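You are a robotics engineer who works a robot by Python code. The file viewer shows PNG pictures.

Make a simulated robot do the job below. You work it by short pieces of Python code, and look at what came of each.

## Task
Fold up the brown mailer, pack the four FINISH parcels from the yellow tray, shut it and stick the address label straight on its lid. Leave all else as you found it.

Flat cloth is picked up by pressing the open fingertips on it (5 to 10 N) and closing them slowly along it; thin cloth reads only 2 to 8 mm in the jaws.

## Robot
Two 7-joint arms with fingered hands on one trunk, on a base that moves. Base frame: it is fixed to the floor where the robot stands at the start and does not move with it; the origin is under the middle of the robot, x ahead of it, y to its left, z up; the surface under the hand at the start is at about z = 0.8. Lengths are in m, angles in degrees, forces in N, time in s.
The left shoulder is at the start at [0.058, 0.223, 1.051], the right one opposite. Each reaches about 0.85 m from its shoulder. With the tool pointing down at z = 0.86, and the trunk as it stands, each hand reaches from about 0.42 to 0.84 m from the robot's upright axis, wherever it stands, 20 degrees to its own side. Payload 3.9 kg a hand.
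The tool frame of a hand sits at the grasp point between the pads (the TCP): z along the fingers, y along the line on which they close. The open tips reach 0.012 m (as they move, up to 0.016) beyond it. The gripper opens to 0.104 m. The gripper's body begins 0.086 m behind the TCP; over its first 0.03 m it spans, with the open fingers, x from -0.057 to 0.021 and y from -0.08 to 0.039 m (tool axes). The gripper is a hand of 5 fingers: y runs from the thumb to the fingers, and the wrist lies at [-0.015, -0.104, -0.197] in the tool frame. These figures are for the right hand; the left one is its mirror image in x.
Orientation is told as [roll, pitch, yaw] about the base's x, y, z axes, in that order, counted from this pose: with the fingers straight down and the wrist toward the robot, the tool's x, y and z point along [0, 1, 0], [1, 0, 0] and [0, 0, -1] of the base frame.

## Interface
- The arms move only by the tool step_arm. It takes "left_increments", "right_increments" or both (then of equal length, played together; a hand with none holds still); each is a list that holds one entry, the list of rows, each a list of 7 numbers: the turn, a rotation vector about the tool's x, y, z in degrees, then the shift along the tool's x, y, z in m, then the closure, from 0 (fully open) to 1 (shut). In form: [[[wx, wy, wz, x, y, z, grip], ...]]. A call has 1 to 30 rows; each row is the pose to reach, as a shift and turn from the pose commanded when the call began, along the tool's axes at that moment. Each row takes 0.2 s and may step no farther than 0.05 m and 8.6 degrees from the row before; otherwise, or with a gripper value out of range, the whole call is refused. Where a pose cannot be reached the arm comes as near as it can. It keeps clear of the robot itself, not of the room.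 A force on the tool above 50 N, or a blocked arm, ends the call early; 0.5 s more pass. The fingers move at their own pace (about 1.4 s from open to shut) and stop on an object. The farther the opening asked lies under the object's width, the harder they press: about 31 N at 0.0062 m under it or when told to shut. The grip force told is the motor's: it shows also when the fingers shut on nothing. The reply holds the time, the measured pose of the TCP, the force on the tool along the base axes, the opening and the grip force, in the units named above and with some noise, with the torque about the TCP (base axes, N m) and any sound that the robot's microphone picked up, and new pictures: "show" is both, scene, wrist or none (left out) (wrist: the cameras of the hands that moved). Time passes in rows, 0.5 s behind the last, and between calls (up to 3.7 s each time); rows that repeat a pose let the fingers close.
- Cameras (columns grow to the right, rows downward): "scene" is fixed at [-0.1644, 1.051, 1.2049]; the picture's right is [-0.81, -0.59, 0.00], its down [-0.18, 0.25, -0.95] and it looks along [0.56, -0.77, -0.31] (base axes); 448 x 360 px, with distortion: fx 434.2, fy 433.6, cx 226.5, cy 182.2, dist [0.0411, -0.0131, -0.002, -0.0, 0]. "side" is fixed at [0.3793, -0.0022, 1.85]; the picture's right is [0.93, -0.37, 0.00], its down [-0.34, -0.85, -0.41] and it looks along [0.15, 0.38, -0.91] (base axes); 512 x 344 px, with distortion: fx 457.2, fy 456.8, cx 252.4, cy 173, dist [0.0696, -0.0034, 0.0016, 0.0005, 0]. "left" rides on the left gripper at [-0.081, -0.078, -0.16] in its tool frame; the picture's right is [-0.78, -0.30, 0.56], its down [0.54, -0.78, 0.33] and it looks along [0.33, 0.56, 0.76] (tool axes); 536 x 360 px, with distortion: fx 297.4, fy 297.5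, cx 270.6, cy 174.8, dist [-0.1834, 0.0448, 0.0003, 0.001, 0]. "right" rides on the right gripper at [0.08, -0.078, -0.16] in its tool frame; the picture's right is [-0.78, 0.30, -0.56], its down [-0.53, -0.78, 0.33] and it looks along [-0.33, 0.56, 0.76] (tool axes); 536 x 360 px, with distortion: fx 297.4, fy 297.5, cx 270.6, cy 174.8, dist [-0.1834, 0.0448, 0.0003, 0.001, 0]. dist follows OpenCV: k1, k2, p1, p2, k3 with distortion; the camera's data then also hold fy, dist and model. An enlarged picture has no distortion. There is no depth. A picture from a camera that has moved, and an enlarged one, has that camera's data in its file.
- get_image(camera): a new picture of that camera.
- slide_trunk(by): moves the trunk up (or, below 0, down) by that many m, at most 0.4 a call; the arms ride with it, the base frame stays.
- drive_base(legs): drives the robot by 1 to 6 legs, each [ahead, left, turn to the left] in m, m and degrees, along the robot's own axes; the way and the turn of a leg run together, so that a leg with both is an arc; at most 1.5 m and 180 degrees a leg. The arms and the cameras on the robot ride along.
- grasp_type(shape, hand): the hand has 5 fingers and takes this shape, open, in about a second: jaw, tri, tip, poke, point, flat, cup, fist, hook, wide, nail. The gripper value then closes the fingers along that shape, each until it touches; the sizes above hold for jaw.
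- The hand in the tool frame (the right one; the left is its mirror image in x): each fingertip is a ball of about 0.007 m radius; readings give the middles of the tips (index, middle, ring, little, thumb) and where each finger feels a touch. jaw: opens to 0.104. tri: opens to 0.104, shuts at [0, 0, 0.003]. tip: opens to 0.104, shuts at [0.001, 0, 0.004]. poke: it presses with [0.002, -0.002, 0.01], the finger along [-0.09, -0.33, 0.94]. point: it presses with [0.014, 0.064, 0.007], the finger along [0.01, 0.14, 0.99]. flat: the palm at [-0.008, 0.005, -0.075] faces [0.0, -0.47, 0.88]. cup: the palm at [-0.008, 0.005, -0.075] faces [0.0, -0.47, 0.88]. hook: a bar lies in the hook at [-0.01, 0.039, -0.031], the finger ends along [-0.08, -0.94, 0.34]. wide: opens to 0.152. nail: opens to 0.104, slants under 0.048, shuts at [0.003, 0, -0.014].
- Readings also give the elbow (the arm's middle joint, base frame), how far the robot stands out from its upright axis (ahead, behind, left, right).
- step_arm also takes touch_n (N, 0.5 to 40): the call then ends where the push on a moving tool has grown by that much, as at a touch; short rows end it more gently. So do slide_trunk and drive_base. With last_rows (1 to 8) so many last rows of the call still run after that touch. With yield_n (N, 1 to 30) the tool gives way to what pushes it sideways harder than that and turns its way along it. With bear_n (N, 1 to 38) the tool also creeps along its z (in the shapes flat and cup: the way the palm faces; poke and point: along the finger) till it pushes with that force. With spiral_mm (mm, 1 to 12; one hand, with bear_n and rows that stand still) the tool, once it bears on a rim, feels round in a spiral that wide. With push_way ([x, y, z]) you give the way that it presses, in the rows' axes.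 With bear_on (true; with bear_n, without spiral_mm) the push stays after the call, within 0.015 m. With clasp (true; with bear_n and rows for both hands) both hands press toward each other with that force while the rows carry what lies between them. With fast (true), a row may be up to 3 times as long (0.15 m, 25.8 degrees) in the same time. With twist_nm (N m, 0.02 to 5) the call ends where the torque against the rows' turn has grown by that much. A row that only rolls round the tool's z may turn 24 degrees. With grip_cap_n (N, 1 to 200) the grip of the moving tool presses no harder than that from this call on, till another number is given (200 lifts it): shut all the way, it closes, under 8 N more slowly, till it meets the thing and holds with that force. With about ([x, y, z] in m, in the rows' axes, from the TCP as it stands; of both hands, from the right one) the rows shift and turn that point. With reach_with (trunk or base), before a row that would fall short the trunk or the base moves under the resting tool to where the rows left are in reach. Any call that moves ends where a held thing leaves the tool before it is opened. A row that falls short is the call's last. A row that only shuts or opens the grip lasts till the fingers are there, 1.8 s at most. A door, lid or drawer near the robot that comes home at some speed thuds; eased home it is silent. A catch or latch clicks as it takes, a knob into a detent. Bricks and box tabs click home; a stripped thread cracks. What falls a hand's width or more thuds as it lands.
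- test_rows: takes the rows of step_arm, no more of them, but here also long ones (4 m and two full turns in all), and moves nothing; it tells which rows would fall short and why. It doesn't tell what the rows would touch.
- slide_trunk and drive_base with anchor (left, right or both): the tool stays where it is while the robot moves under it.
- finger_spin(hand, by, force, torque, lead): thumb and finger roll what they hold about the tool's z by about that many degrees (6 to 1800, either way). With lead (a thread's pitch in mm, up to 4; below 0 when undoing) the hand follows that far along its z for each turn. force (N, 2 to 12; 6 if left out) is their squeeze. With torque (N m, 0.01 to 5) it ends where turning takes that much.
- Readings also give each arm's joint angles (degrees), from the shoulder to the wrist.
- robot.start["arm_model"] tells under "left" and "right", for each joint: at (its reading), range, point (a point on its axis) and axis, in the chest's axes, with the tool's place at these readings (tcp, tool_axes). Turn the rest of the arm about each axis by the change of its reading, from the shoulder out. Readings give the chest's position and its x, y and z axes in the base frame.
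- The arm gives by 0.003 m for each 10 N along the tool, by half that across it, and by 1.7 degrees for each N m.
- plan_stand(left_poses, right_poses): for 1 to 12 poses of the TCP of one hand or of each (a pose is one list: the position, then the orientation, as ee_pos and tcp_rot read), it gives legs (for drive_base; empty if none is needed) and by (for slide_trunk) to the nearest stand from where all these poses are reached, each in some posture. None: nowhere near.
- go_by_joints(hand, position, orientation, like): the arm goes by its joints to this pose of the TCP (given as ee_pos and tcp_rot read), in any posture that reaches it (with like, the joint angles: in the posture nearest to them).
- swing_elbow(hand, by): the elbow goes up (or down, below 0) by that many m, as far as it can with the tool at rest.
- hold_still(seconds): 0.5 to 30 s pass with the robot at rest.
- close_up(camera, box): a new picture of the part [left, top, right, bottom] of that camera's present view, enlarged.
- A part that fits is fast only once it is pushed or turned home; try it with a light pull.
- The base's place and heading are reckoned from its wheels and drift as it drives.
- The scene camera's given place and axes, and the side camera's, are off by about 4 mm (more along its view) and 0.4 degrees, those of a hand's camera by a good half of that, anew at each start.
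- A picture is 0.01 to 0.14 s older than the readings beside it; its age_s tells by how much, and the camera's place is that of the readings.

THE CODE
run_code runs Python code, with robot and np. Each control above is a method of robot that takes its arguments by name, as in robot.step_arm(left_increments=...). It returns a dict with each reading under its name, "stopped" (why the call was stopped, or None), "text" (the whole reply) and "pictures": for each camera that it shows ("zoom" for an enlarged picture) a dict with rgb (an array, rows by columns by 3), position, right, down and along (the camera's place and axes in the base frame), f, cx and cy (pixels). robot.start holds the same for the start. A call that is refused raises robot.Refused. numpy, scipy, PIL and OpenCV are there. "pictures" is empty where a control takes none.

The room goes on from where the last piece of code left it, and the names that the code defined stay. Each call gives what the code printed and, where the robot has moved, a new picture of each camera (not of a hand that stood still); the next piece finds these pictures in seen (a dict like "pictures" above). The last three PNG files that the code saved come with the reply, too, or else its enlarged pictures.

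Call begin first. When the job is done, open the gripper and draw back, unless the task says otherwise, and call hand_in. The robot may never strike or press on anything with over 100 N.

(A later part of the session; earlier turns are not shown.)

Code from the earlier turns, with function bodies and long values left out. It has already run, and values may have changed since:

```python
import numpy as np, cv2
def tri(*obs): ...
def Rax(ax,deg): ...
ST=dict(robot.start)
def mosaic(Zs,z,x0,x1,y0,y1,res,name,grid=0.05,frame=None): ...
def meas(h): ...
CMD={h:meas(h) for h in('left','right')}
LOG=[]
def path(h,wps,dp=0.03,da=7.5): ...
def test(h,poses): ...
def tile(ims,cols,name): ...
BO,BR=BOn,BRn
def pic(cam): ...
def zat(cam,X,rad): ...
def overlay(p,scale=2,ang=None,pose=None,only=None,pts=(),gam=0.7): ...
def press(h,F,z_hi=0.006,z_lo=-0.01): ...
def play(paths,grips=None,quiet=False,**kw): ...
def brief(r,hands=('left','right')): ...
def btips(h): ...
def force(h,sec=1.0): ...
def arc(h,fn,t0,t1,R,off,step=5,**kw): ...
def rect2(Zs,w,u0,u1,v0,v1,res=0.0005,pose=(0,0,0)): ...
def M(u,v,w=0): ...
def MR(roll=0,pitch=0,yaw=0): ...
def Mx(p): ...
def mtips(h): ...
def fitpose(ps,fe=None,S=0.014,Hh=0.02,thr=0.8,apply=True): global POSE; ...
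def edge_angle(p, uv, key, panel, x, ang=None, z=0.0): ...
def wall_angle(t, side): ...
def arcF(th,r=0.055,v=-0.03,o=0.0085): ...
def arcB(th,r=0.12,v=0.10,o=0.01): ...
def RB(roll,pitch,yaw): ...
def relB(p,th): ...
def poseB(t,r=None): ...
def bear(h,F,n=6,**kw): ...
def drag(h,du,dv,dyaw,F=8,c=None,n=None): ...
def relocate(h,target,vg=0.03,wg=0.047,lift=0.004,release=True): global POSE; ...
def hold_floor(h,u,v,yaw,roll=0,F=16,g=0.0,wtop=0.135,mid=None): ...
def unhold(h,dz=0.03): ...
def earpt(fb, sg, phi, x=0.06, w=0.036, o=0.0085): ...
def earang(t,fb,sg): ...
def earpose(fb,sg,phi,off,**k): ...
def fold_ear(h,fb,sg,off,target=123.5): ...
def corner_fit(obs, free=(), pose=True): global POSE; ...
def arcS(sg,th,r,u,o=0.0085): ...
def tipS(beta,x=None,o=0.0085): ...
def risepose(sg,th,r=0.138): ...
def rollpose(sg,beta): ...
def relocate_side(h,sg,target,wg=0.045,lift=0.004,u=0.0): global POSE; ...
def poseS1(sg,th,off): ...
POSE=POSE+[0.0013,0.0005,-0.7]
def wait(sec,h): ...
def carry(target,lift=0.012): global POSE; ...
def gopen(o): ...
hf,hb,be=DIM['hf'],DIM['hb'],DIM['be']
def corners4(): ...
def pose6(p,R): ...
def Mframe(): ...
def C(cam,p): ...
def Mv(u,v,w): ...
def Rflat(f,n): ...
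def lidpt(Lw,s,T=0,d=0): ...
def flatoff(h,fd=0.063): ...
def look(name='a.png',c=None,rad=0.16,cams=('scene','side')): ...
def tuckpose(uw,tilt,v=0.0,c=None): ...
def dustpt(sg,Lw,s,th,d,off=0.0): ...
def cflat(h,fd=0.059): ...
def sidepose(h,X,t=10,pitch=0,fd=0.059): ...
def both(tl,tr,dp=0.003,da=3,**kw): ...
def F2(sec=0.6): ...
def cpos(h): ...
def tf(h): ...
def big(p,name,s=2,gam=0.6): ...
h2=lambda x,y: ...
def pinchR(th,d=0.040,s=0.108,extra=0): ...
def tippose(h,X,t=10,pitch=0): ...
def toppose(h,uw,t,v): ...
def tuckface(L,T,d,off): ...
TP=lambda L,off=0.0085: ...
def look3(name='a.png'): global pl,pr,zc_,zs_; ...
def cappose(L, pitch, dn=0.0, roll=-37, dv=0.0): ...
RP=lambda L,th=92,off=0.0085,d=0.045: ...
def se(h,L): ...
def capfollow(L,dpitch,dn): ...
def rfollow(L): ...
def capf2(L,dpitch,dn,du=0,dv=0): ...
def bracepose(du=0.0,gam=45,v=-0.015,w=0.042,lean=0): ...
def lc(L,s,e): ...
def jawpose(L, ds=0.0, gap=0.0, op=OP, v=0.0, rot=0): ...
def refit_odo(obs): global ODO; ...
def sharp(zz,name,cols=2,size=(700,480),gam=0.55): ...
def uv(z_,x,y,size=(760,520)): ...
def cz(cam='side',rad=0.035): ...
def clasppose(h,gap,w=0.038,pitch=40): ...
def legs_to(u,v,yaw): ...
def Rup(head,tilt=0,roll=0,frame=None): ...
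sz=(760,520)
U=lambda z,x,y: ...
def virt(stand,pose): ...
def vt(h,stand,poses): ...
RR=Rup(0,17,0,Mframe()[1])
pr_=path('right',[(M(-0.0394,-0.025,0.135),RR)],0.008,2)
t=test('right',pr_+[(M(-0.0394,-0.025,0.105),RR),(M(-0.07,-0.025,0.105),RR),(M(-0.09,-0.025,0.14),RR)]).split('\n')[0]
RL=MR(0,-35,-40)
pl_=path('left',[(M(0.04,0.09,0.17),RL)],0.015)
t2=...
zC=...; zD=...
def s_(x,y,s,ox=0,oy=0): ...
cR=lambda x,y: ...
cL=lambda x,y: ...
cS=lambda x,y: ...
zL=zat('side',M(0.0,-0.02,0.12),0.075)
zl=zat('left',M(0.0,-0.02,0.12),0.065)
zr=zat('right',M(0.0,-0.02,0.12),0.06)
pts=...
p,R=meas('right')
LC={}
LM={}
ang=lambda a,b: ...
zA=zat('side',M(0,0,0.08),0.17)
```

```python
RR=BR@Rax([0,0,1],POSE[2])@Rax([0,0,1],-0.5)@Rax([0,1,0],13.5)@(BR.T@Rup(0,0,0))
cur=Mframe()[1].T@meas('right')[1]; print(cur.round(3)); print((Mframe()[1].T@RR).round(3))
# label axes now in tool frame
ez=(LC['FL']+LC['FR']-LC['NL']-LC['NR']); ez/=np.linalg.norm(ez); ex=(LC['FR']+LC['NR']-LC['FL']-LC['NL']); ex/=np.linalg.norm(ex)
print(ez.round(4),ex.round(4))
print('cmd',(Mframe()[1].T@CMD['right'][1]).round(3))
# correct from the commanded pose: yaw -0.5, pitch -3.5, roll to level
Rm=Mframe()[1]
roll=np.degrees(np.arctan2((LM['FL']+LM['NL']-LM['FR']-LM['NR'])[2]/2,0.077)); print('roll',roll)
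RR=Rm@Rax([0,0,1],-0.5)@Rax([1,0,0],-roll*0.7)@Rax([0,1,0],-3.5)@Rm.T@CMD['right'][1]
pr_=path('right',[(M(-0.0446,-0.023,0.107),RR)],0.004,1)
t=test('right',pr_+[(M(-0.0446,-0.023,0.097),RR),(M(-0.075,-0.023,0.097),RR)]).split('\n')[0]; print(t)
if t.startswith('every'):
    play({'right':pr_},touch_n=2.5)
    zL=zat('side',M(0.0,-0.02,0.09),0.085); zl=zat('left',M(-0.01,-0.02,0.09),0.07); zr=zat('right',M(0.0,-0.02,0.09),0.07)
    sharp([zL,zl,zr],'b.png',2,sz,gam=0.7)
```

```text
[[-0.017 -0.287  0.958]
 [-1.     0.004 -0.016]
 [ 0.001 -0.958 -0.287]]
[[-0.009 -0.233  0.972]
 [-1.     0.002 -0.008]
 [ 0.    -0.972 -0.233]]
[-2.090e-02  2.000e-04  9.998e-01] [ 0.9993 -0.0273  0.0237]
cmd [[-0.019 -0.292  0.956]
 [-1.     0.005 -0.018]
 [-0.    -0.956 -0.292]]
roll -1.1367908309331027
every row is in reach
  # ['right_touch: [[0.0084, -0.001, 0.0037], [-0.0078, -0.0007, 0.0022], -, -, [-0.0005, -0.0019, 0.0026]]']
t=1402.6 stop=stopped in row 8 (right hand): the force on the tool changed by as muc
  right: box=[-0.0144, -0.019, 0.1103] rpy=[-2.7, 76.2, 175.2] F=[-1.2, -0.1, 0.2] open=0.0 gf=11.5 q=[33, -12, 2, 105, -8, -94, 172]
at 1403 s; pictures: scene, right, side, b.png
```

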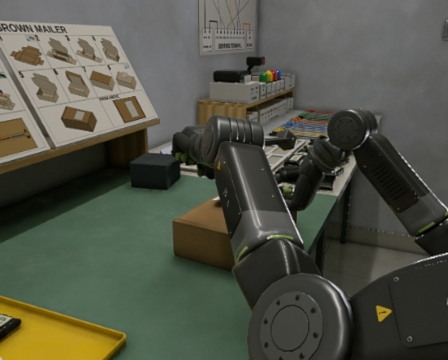

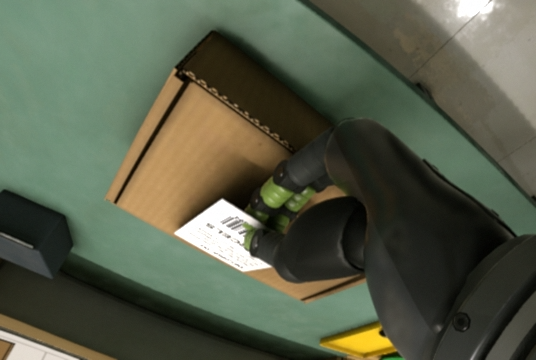

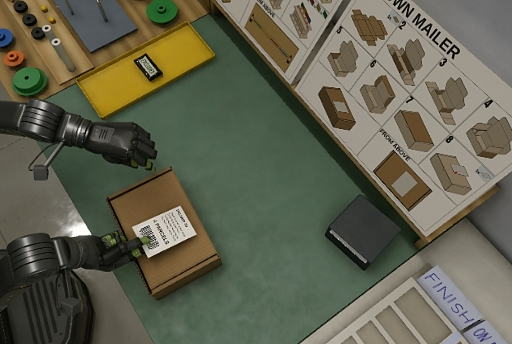

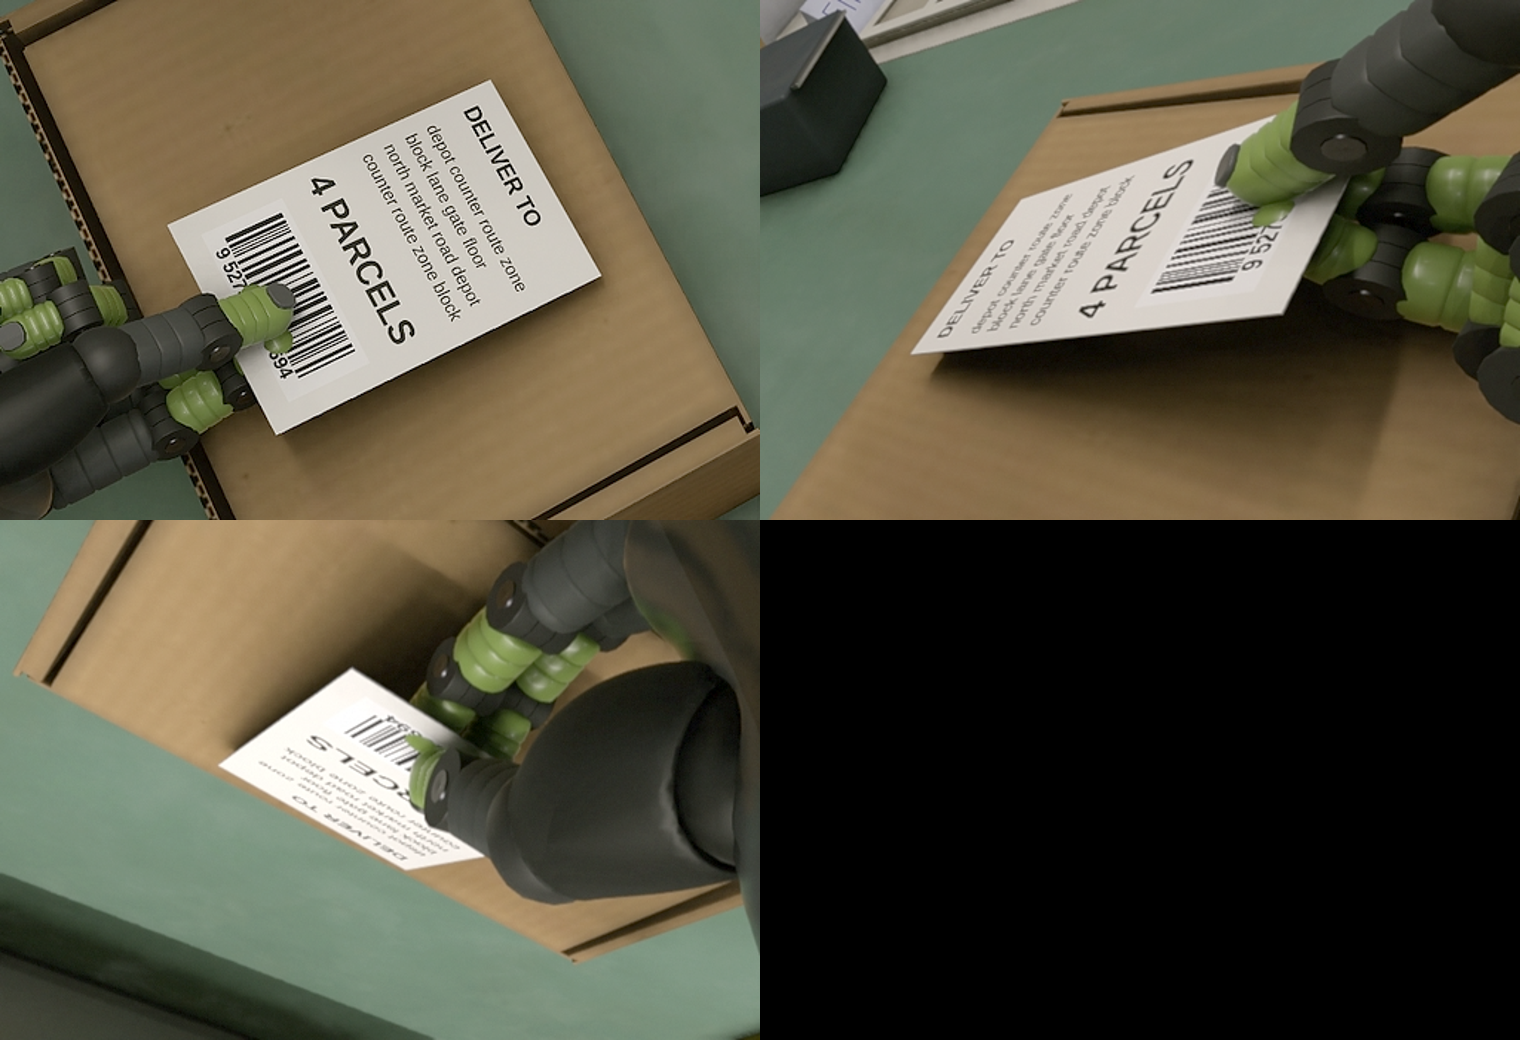

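```python
def lab(pts):
    global LC,LM
    p,R=meas('right'); LC={}; LM={}
    for k,o in pts.items():
        X,res=tri(*o); LC[k]=R.T@(X-p); LM[k]=Mx(X); print(k,Mx(X).round(4),LC[k].round(4),np.round(res,4))
    print('tcp',Mx(p).round(4))
    print('yaw',np.round([ang(LM['FL'],LM['NL']),ang(LM['FR'],LM['NR']),ang(LM['FL'],LM['FR'])-90,ang(LM['NL'],LM['NR'])-90],2))
lab({'FL':[U(zL,491,80),U(zl,910-760,353),U(zr,406,870-520)],
'FR':[U(zL,602,276),U(zl,1022-760,198),U(zr,218,766-520)],
'NR':[U(zL,277,435),U(zr,352,668-520)],
'NL':[U(zL,167,223),U(zl,1283-760,315)],
'pipI':[U(zL,172,441),U(zr,508,599-520)],
'dipM':[U(zl,1361-760,295),U(zL,215,320)]})
print(F2(1.0)); print(LOG[-1][:1500])
```

```text
FL [0.0583 0.0208 0.0861] [-0.0452  0.0002  0.1028] [0.0004 0.0005 0.0003]
FR [ 0.0605 -0.0561  0.0819] [0.0316 0.0026 0.1073] [0.0006 0.0007 0.0003]
NR [-0.0501 -0.0601  0.1106] [ 0.0377  0.001  -0.0068] [0.0008 0.0008]
NL [-0.0523  0.0171  0.1137] [-0.0394 -0.0003 -0.0111] [0.0009 0.0009]
pipI [-0.0807 -0.0417  0.0979] [ 0.0202  0.0208 -0.0339] [0.0009 0.0009]
dipM [-0.0524 -0.0102  0.0907] [-0.0118  0.0216 -0.0052] [0.0019 0.0019]
tcp [-0.0424 -0.0225  0.1103]
yaw [1.95 2.08 1.61 1.63]
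{'left': array([ 0.1, -0. , -0.1]), 'right': array([ 0.2, -0.1,  0.5])}
clock: 1402.6
left_ee_pos: [0.3361, 0.4449, 0.9687]
left_tcp_rot: [-0.1, -35.1, -34.2]
left_wrist_force: [0.5, -0.3, 0.3]
left_torque: [-0.03, 0.0, 0.01]
left_opening: 0.0
left_grasp_force: 0.1
left_shape: poke
left_fingertips: [[-0.0023, 0.0002, 0.0032], [0.0095, -0.0043, -0.0473], [0.0246, -0.0066, -0.0555], [0.0378, -0.0091, -0.0609], [-0.0057, -0.0035, -0.0407]]
left_joint angles: [58.8, 9.6, -43.7, 78.8, 31.1, -42.7, 12.3]
left_elbow: [-0.0361, 0.7497, 0.9641]
right_ee_pos: [0.2701, 0.3186, 0.9103]
right_tcp_rot: [-2.7, 76.2, -176.8]
right_wrist_force: [-1.2, -0.3, 0.2]
right_torque: [0.02, 0.01, -0.02]
right_opening: 0.0
right_grasp_force: 11.5
right_shape: tri
right_fingertips: [[0.0083, 0.0046, 0.0043], [-0.0084, 0.0029, 0.0018], [-0.0247, -0.004, -0.0659], [-0.0371, -0.0062, -0.0709], [0.0, -0.0066, 0.0029]]
right_touch: [[0.0084, -0.001, 0.0037], [-0.0078, -0.0007, 0.0022], -, -, [-0.0005, -0.0019, 0.0026]]
right_joint angles: [32.7, -12.0, 1.7, 105.2, -7.9, -94.5, 172.1]
right_elbow: [-0.1317, 0.3328, 0.8665]
right joints allow a turn about the tool's z of: [0.0, -360.0]
trunk travel left (down, up): [-0.256, 0.136]
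robot x, y, heading: [-0.3349, 0.4862, 0.6]
stands out: [0.704, 0.39, 0.34, 0.288]
chest position: [-0.3431, 0.4846, 1.1403]
chest axes: [[0.9975, 0.0126, -0.0694], [-0.0127, 0.9999, -0.0001], [0.0694, 0.001, 0.9976]]
stopped in row 8 (right hand): the force on the tool changed by as much as was asked; the commanded pose now lies on the row's line, as f
at 1404 s; pictures: scene, side
```

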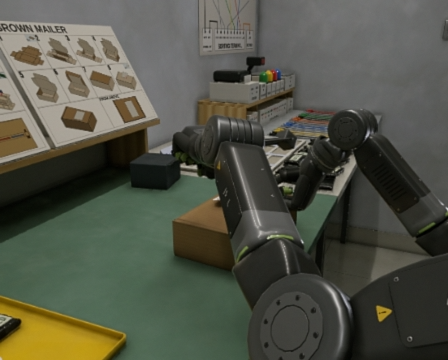

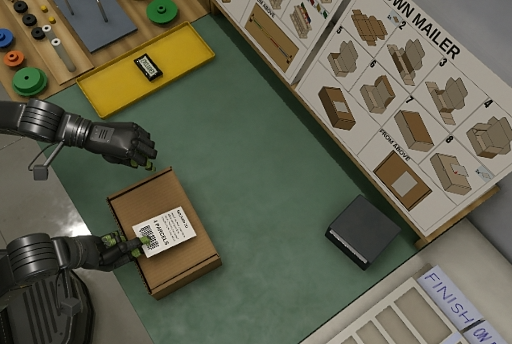

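```python
Rm=Mframe()[1]
RR=Rm@Rax([0,0,1],-1.8)@Rax([1,0,0],-1.5)@Rm.T@meas('right')[1]
pr_=path('right',[(M(-0.0440,-0.0215,0.1085),RR)],0.002,0.6)
print(test('right',pr_).split('\n')[0])
play({'right':pr_+[pr_[-1]]*2},grip_cap_n=5)
RL=MR(0,-35,-50)
def ltip(u,v,w,R=None):
    R=RL if R is None else R
    return (M(u,v,w)-R@np.array(ST['left_fingertips'][0]),R)
pl_=path('left',[ltip(0.042,0.02,0.15),ltip(0.042,-0.019,0.125)],0.012,4)
t=test('left',pl_+[ltip(0.042,-0.019,0.1),ltip(0.042,-0.019,0.078)]).split('\n')[0]; print(t)
if t.startswith('every'): play({'left':pl_})
zL=zat('side',M(0.0,-0.02,0.09),0.085); zl=zat('left',M(0.0,-0.02,0.09),0.075); zr=zat('right',M(0.0,-0.02,0.09),0.07)
sharp([zL,zl,zr],'b.png',2,sz,gam=0.7)
```

```text
every row is in reach
  # ['right_mean force: [0.57, -1.02, 3.25]', 'right_touch: [[0.0083, -0.0013, 0.004], [-0.0084, 0.0436, -0.0285], -, -, [-0.0003, -0.0021, 0.0025]]']
t=1405.1 stop=None
  right: box=[-0.0162, -0.0213, 0.1093] rpy=[2.2, 76.3, 177.9] F=[0.3, -1.9, 3.4] open=0.0 gf=5.5 q=[32, -13, 1, 105, -12, -94, 173]
every row is in reach
t=1407.7 stop=None
  left: box=[0.0701, -0.0154, 0.1266] rpy=[-0.2, -34.9, -50.9] F=[0.7, 0.3, 0.5] open=0.0 gf=0.0 q=[67, -3, -55, 53, 46, -27, 0]
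at 1408 s; pictures: scene, right, left, side, b.png
```

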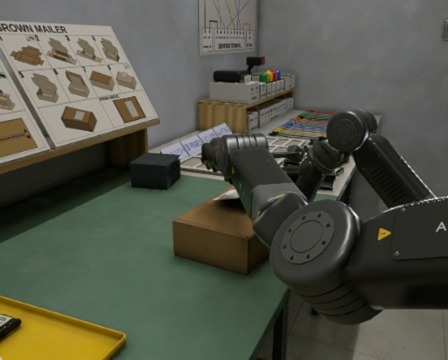

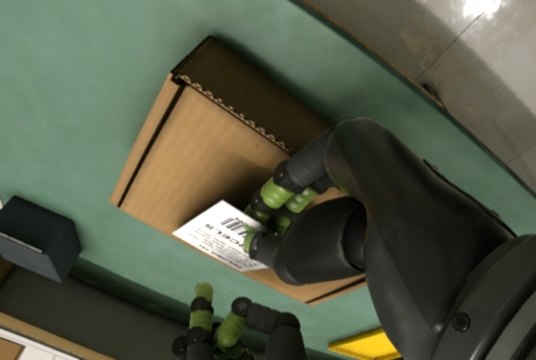

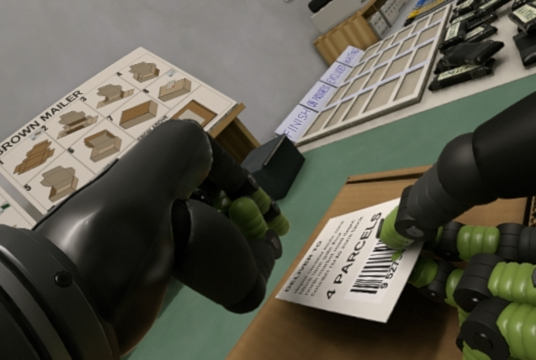

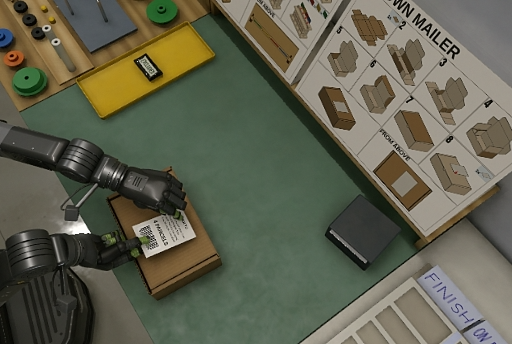

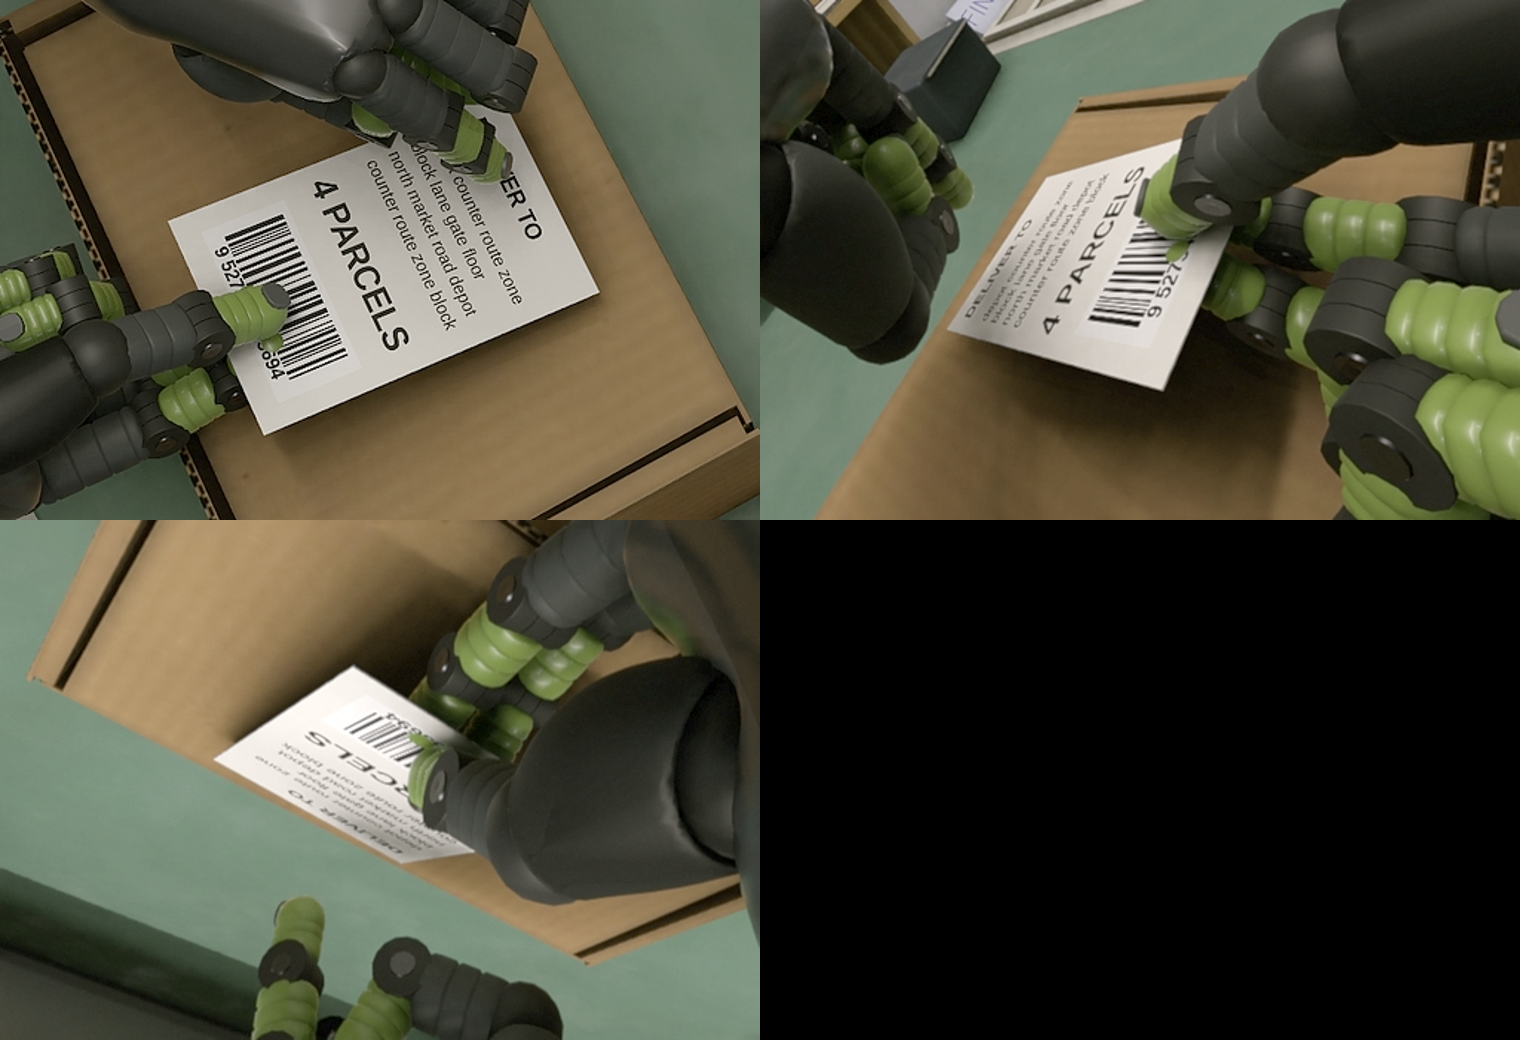

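```python
lab({'FL':[U(zl,947-760,329),U(zr,403,863-520)],
'FR':[U(zL,599,292),U(zl,1045-760,176),U(zr,214,760-520)],
'NR':[U(zL,265,435),U(zr,355,665-520)],
'NL':[U(zL,168,220),U(zl,1163-760,390)]})
print(F2(1.0))
```

```text
FL [0.0589 0.0163 0.0848] [-4.670e-02 -1.000e-04  1.036e-01] [0.0004 0.0004]
FR [ 0.0575 -0.0607  0.0832] [0.0302 0.0014 0.1069] [0.0004 0.0003 0.0004]
NR [-0.0533 -0.0581  0.1107] [ 0.0339  0.0008 -0.0072] [0.001 0.001]
NL [-0.0516  0.0187  0.1129] [-0.0429 -0.0012 -0.0103] [0.0013 0.0013]
tcp [-0.0442 -0.0247  0.1096]
yaw [-1.26 -1.31 -1.02 -1.24]
{'left': array([ 0.1,  0.1, -0.1]), 'right': array([ 0.3, -0.3,  3.7])}
at 1409 s; pictures: scene, side
```

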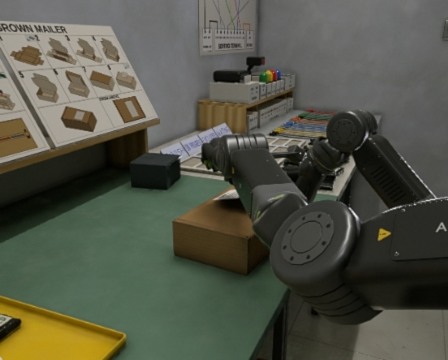

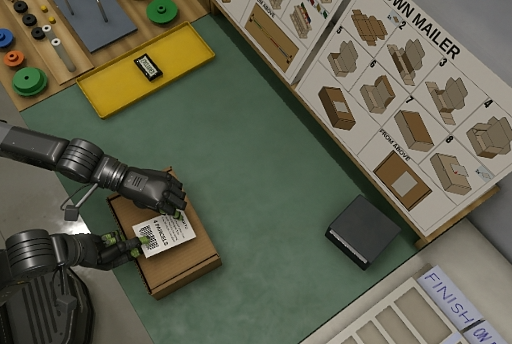

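```python
RR=Rm@Rax([0,0,1],1.0)@Rax([1,0,0],-0.7)@Rax([0,1,0],3.8)@Rm.T@meas('right')[1]
pr_=path('right',[(M(-0.0442,-0.024,0.1115),None),(M(-0.042,-0.024,0.1115),RR)],0.002,0.8)
t=test('right',pr_).split('\n')[0]; print(t)
play({'right':pr_+[pr_[-1]]*2})
zL=zat('side',M(0.0,-0.02,0.09),0.085); zl=zat('left',M(0.0,-0.02,0.09),0.075); zr=zat('right',M(0.0,-0.02,0.09),0.07)
sharp([zL,zl,zr],'b.png',2,sz,gam=0.7)
```

```text
every row is in reach
  # ['right_mean force: [0.01, 0.1, -0.14]', 'right_touch: [[0.0076, -0.0022, 0.0042], [-0.0085, -0.0011, 0.0029], -, -, [-0.0004, -0.0022, 0.0038]]']
t=1411.3 stop=None
  right: box=[-0.0159, -0.0221, 0.1103] rpy=[4.7, 72.4, -179.3] F=[0.1, 0.5, -0.3] open=0.0 gf=5.0 q=[35, -13, 2, 103, -12, -98, 172]
at 1411 s; pictures: scene, right, side, b.png
```

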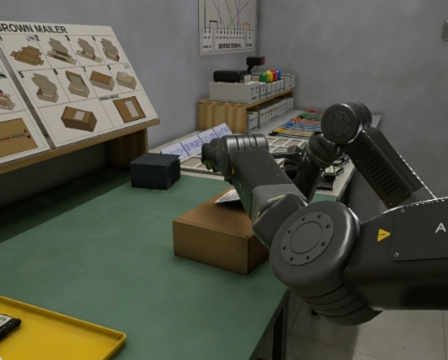

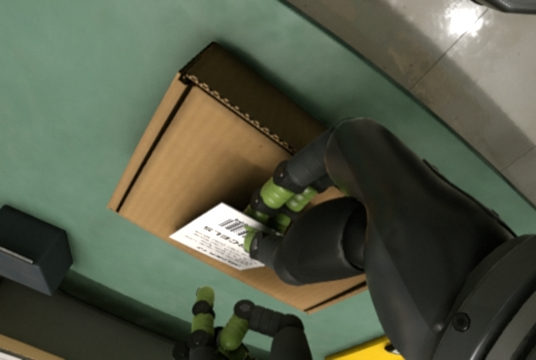

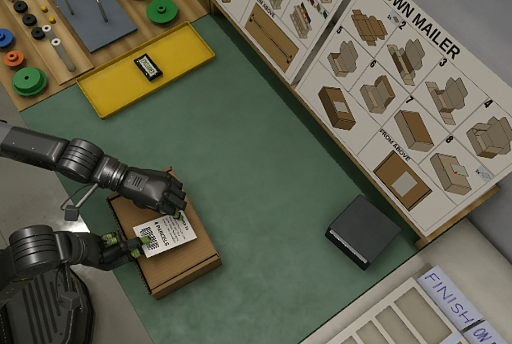

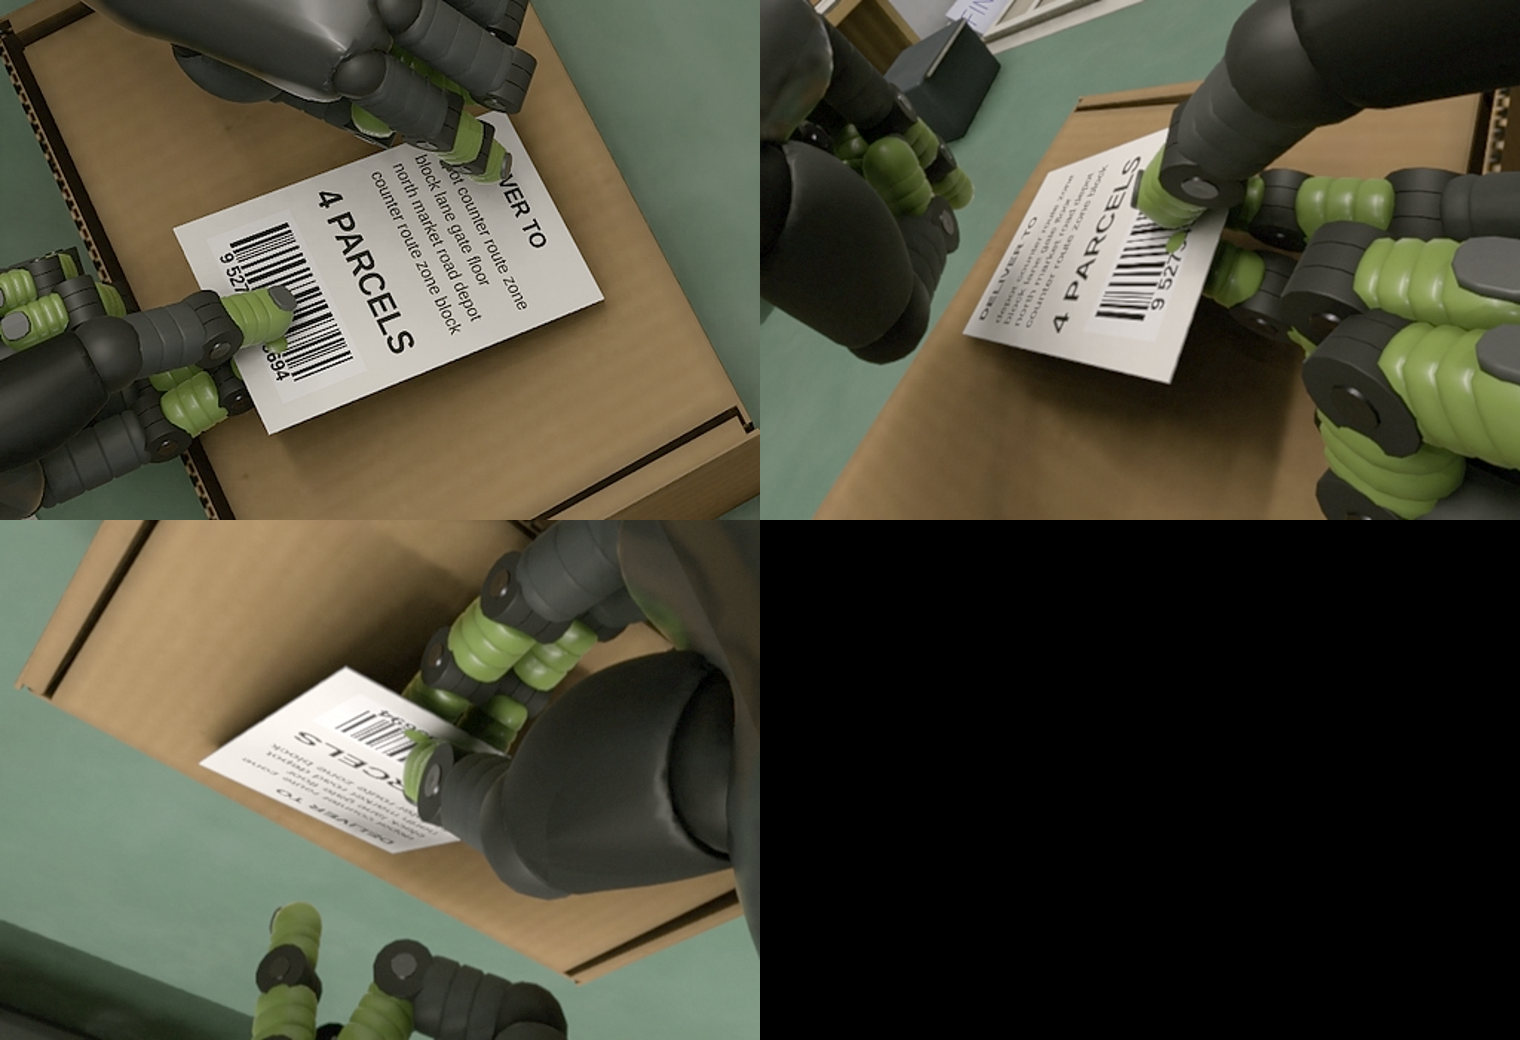

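```python
lab({'FL':[U(zl,963-760,334),U(zr,394,854-520)],
'FR':[U(zL,605,299),U(zl,1051-760,172),U(zr,199,763-520)],
'NR':[U(zL,270,434),U(zr,346,667-520)],
'NL':[U(zL,173,229),U(zl,1171-760,383)]})
print(F2(1.0))
```

```text
FL [0.0586 0.0137 0.0777] [-0.0451 -0.0002  0.1052] [0.0002 0.0002]
FR [ 0.0578 -0.0636  0.082 ] [ 0.0322 -0.0034  0.1073] [0.0009 0.001  0.0003]
NR [-0.0513 -0.0605  0.1161] [ 0.0354 -0.0029 -0.007 ] [0.0009 0.0009]
NL [-0.0515  0.0163  0.1104] [-0.0414  0.0019 -0.0096] [0.0014 0.0014]
tcp [-0.0438 -0.0255  0.1103]
yaw [-1.37 -1.64 -0.63  0.11]
{'left': array([0.1, 0. , 0. ]), 'right': array([0. , 0. , 0.1])}
at 1412 s; pictures: scene, side
```

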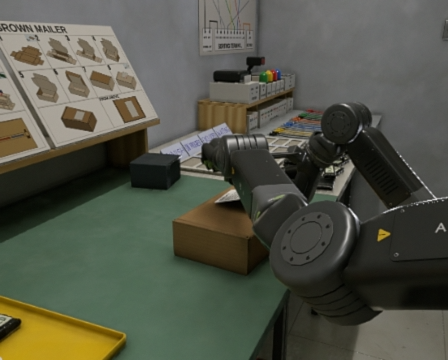

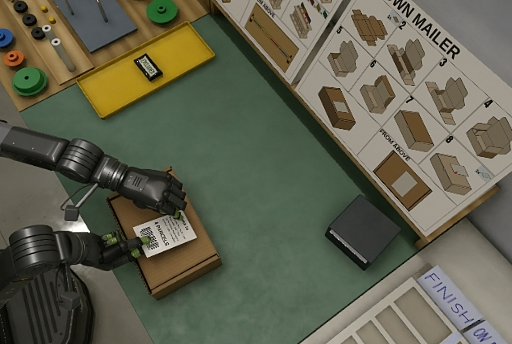

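```python
RR=Rm@Rax([0,0,1],1.3)@Rax([1,0,0],1.5)@Rm.T@CMD['right'][1]
RR2=Rm@Rax([0,1,0],1.6)@Rm.T@RR
pr_=path('right',[(M(-0.0415,-0.022,0.1118),RR),(M(-0.041,-0.022,0.110),RR2)],0.001,0.5)
t=test('right',pr_).split('\n')[0]; print(t)
play({'right':pr_+[pr_[-1]]*3})
zL=zat('side',M(0.0,-0.02,0.09),0.085); zl=zat('left',M(0.0,-0.02,0.09),0.075); zr=zat('right',M(0.0,-0.02,0.09),0.07)
sharp([zL,zl,zr],'b.png',2,sz,gam=0.7)
```

```text
every row is in reach
  # ['right_mean force: [-0.2, 0.23, -0.14]', 'right_touch: [[0.0068, -0.0017, 0.0034], [-0.0092, -0.0008, 0.0025], -, -, [0.0, -0.0017, 0.0034]]']
t=1414.5 stop=None
  right: box=[-0.0153, -0.0187, 0.1092] rpy=[-0.6, 71.0, 177.0] F=[-0.3, 0.3, 0.9] open=0.0 gf=5.0 q=[36, -12, 2, 102, -9, -100, 172]
at 1415 s; pictures: scene, right, side, b.png
```

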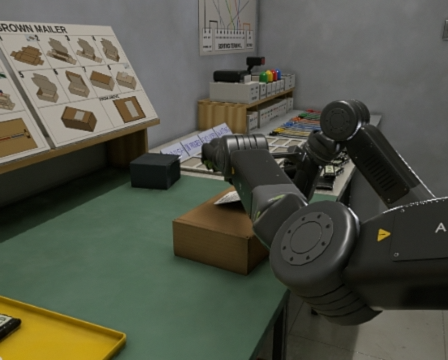

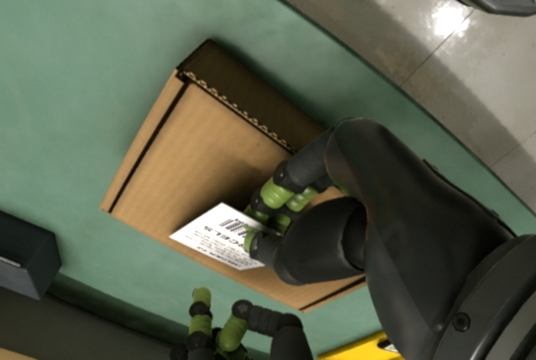

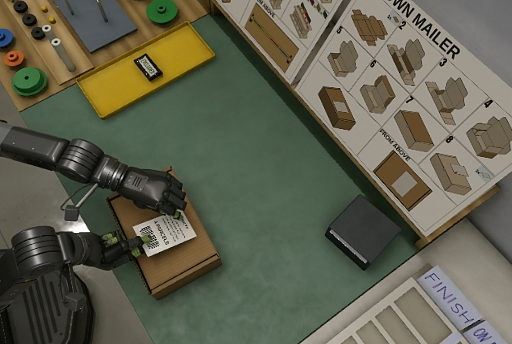

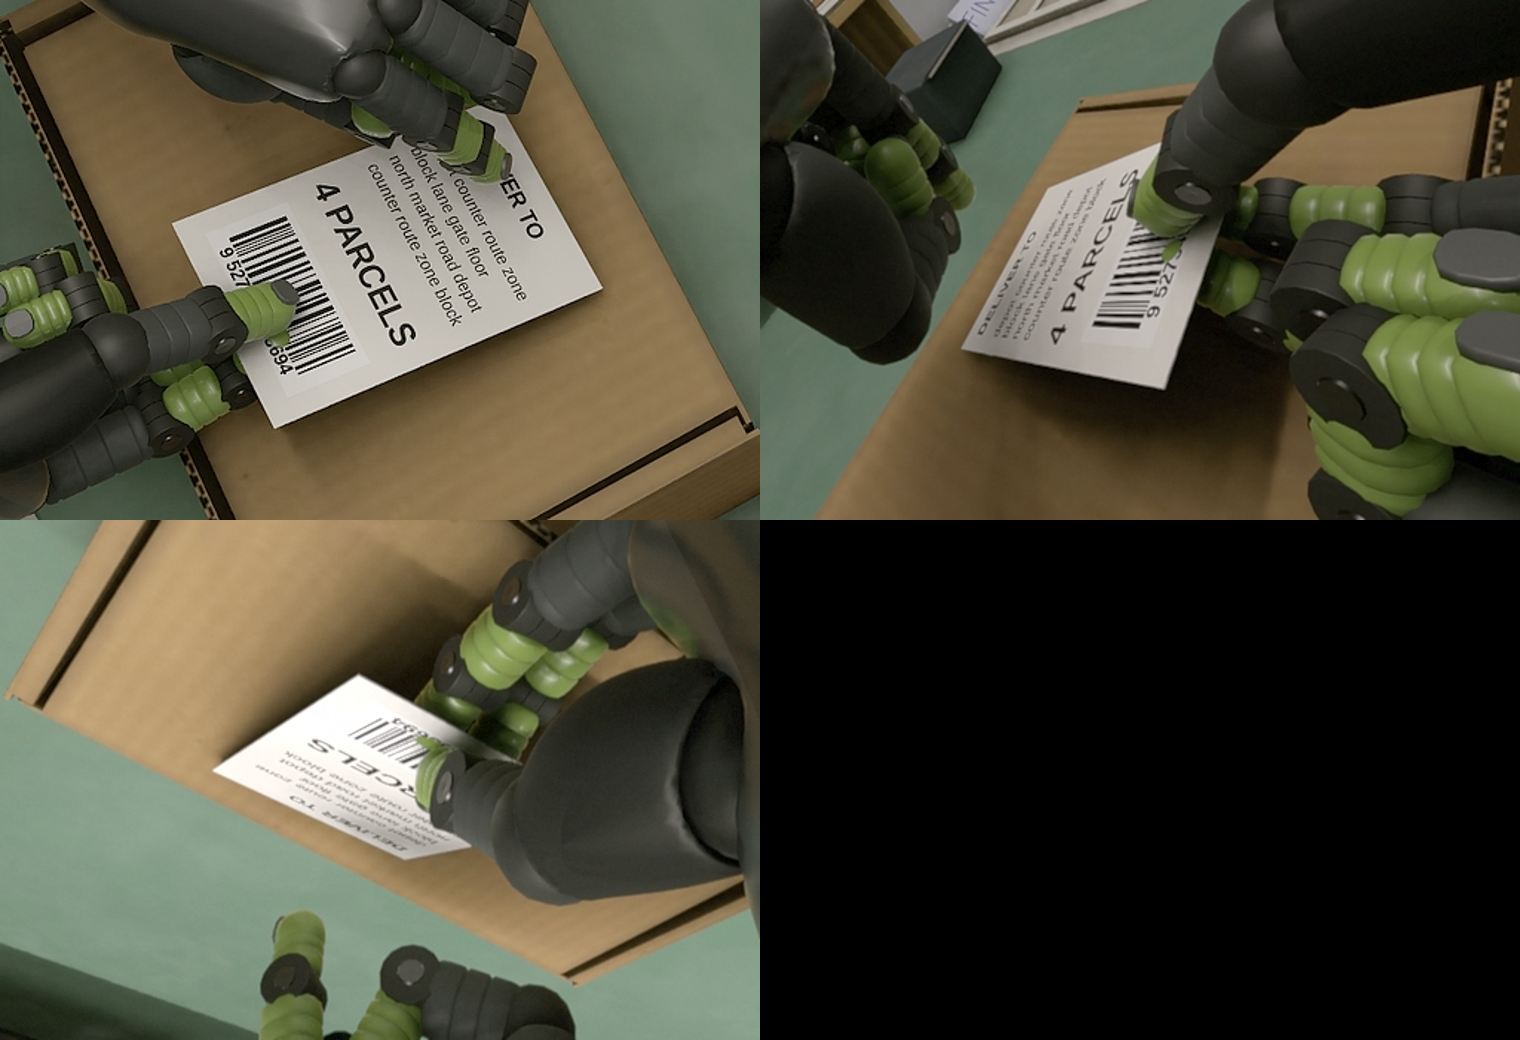

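```python
lab({'FL':[U(zl,961-760,349),U(zr,406,860-520)],
'FR':[U(zL,603,289),U(zl,1048-760,188),U(zr,213,770-520)],
'NR':[U(zL,275,429),U(zr,359,674-520)],
'NL':[U(zL,172,222),U(zl,1166-760,390)]})
print(mtips('left')[0])
```

```text
FL [0.0572 0.0187 0.0773] [-0.0434 -0.0021  0.1044] [0.0008 0.0008]
FR [ 0.0592 -0.0584  0.0787] [ 0.0336 -0.0049  0.1077] [0.0002 0.0008 0.0008]
NR [-0.0494 -0.0589  0.1157] [ 0.0369 -0.0046 -0.0071] [0.0016 0.0016]
NL [-0.051   0.0182  0.1109] [-0.0402  0.0014 -0.0088] [0.0012 0.0012]
tcp [-0.0433 -0.0222  0.1092]
yaw [0.28 0.29 1.49 1.15]
[ 0.0413 -0.0204  0.1236]
at 1415 s; pictures: none, as the robot has not moved
```

```python
play({'left':path('left',[ltip(0.045,-0.018,0.096)],0.006)},quiet=True)
r=play({'left':path('left',[ltip(0.045,-0.018,0.083)],0.001)},touch_n=1.5)
print(mtips('left')[0],F2(0.8),ST['left_touch'] if 'left_touch' in r else None)
zL=zat('side',M(0.0,-0.02,0.09),0.085); zl=zat('left',M(0.0,-0.02,0.09),0.075); zr=zat('right',M(0.0,-0.02,0.09),0.07)
sharp([zL,zl,zr],'b.png',2,sz,gam=0.7)
```

```text
# ['left_touch: [[-0.0034, -0.0044, 0.0066], -, -, -, -]']
t=1419.0 stop=stopped in row 13 (left hand): the force on the tool changed by as muc
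  left: box=[0.075, -0.0144, 0.0877] rpy=[-0.1, -34.9, -51.0] F=[0.3, -0.1, 0.4] open=0.0 gf=0.0 q=[71, -2, -73, 47, 54, -15, 8]
[ 0.0475 -0.0203  0.0859] {'left': array([0.1, 0.1, 0.1]), 'right': array([ 0. , -0.2, -0. ])} [[-0.0034, -0.0044, 0.0066], None, None, None, None]
at 1420 s; pictures: scene, left, side, b.png
```

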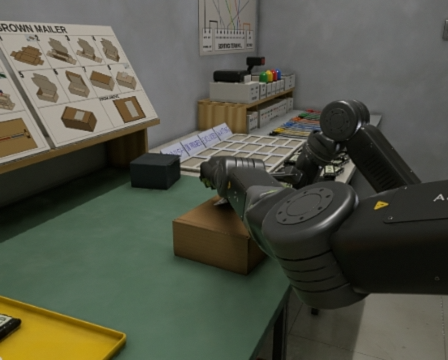

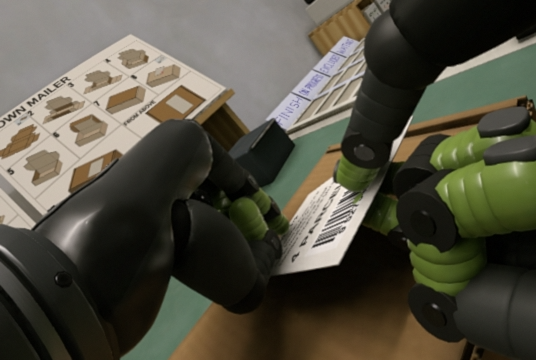

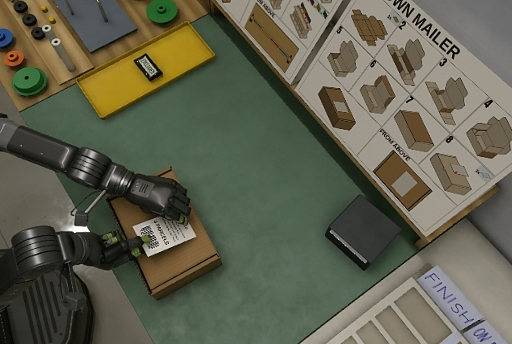

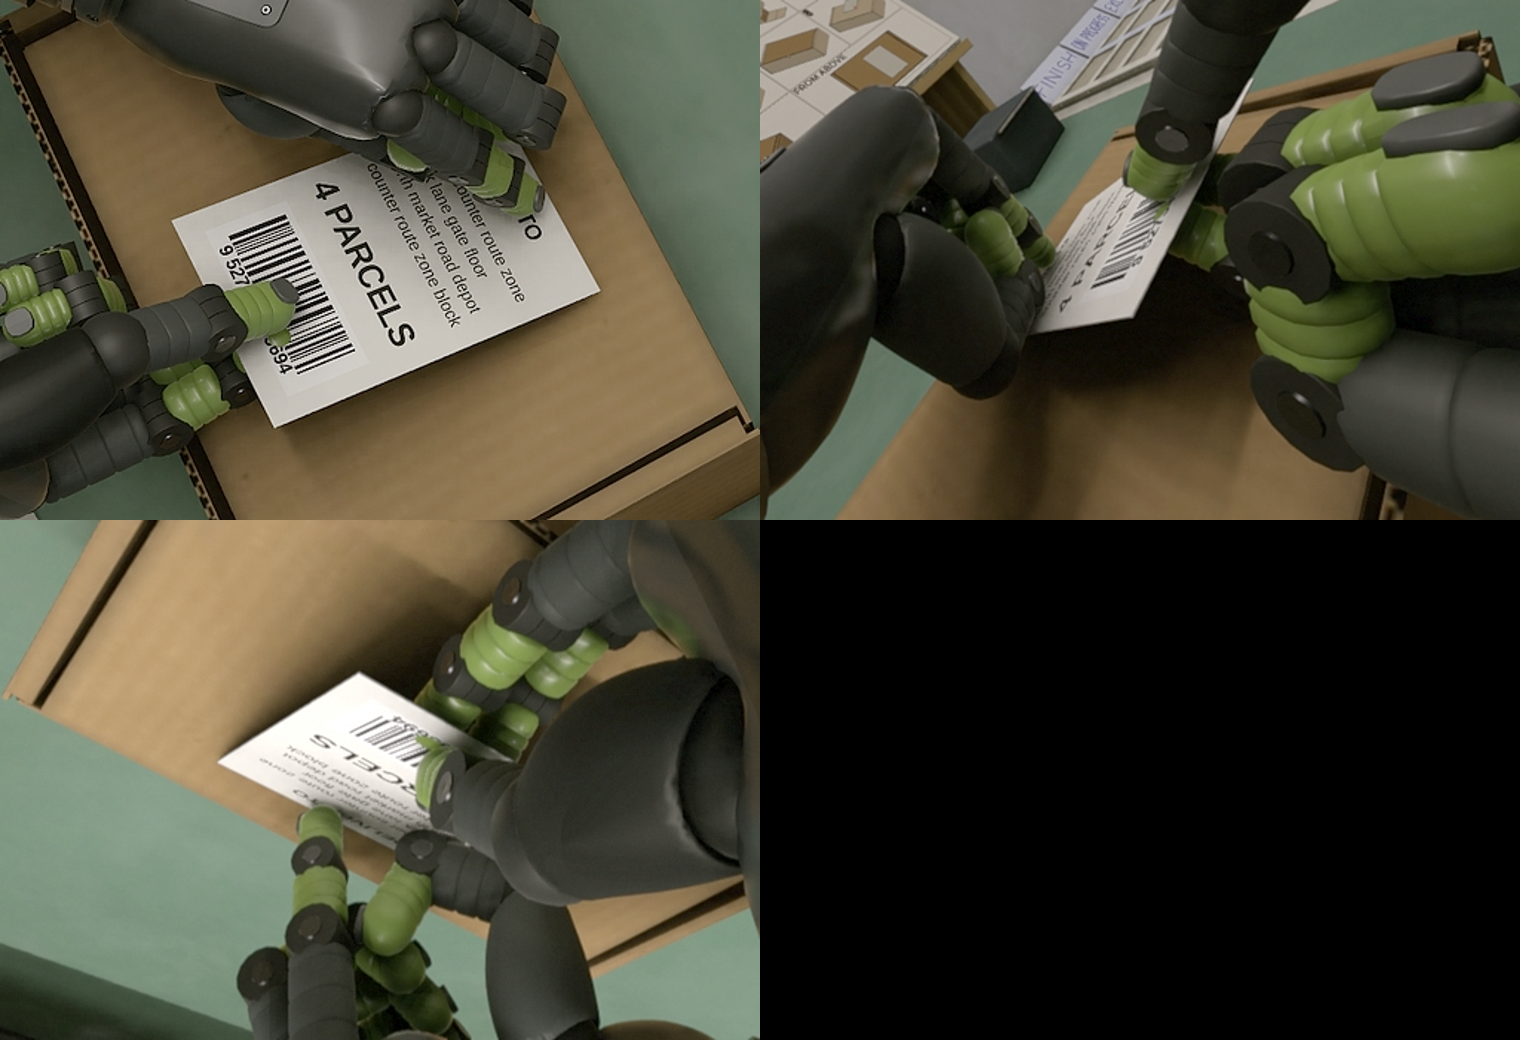

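```python
r=bear('left',2.0,n=8)
print(mtips('left')[0],F2(0.6))
p0,R0_=CMD['right']
up=np.array([0,0,1.])
rows=[(p0+up*0.001,R0_),(p0+up*0.002,R0_),(p0+up*0.003,R0_),(p0+up*0.003,R0_),(p0+up*0.003,R0_)]
r=play({'right':rows},{'right':gopen(0.010)})
print(mtips('left')[0],F2(0.6),ST['right_fingertips'])
zL=zat('side',M(0.0,-0.02,0.09),0.085); zl=zat('left',M(0.0,-0.02,0.09),0.075); zr=zat('right',M(0.0,-0.02,0.09),0.07)
sharp([zL,zl,zr],'b.png',2,sz,gam=0.7)
```

```text
# ['left_mean force: [0.25, -0.21, 1.66]', 'left_touch: [[-0.0042, -0.0023, 0.0065], -, -, -, -]']
t=1421.7 stop=None
  left: box=[0.0751, -0.0141, 0.0863] rpy=[-0.1, -35.0, -50.8] F=[1.0, 0.6, 1.5] open=0.0 gf=0.0 q=[71, -2, -73, 46, 55, -14, 7]
[ 0.0477 -0.0199  0.0845] {'left': array([ 0.4, -0.3,  2.4]), 'right': array([-0. , -0.1, -0.1])}
  # ['right_mean force: [-0.08, 0.01, -0.59]']
t=1424.7 stop=None
  right: box=[-0.0149, -0.021, 0.1143] rpy=[-0.8, 70.9, 177.1] F=[0.4, -0.6, 0.4] open=0.007 gf=0.1 q=[36, -12, 2, 102, -9, -101, 172]
[ 0.0458 -0.0182  0.0838] {'left': array([-0.2,  0.3,  1.8]), 'right': array([ 0.2, -0.3, -0. ])} [[0.0084, 0.0092, 0.004], [-0.0095, 0.0093, 0.0036], [-0.0245, -0.0041, -0.0646], [-0.0369, -0.006, -0.0694], [-0.0002, -0.0121, 0.0032]]
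at 1425 s; pictures: scene, right, side, b.png
```

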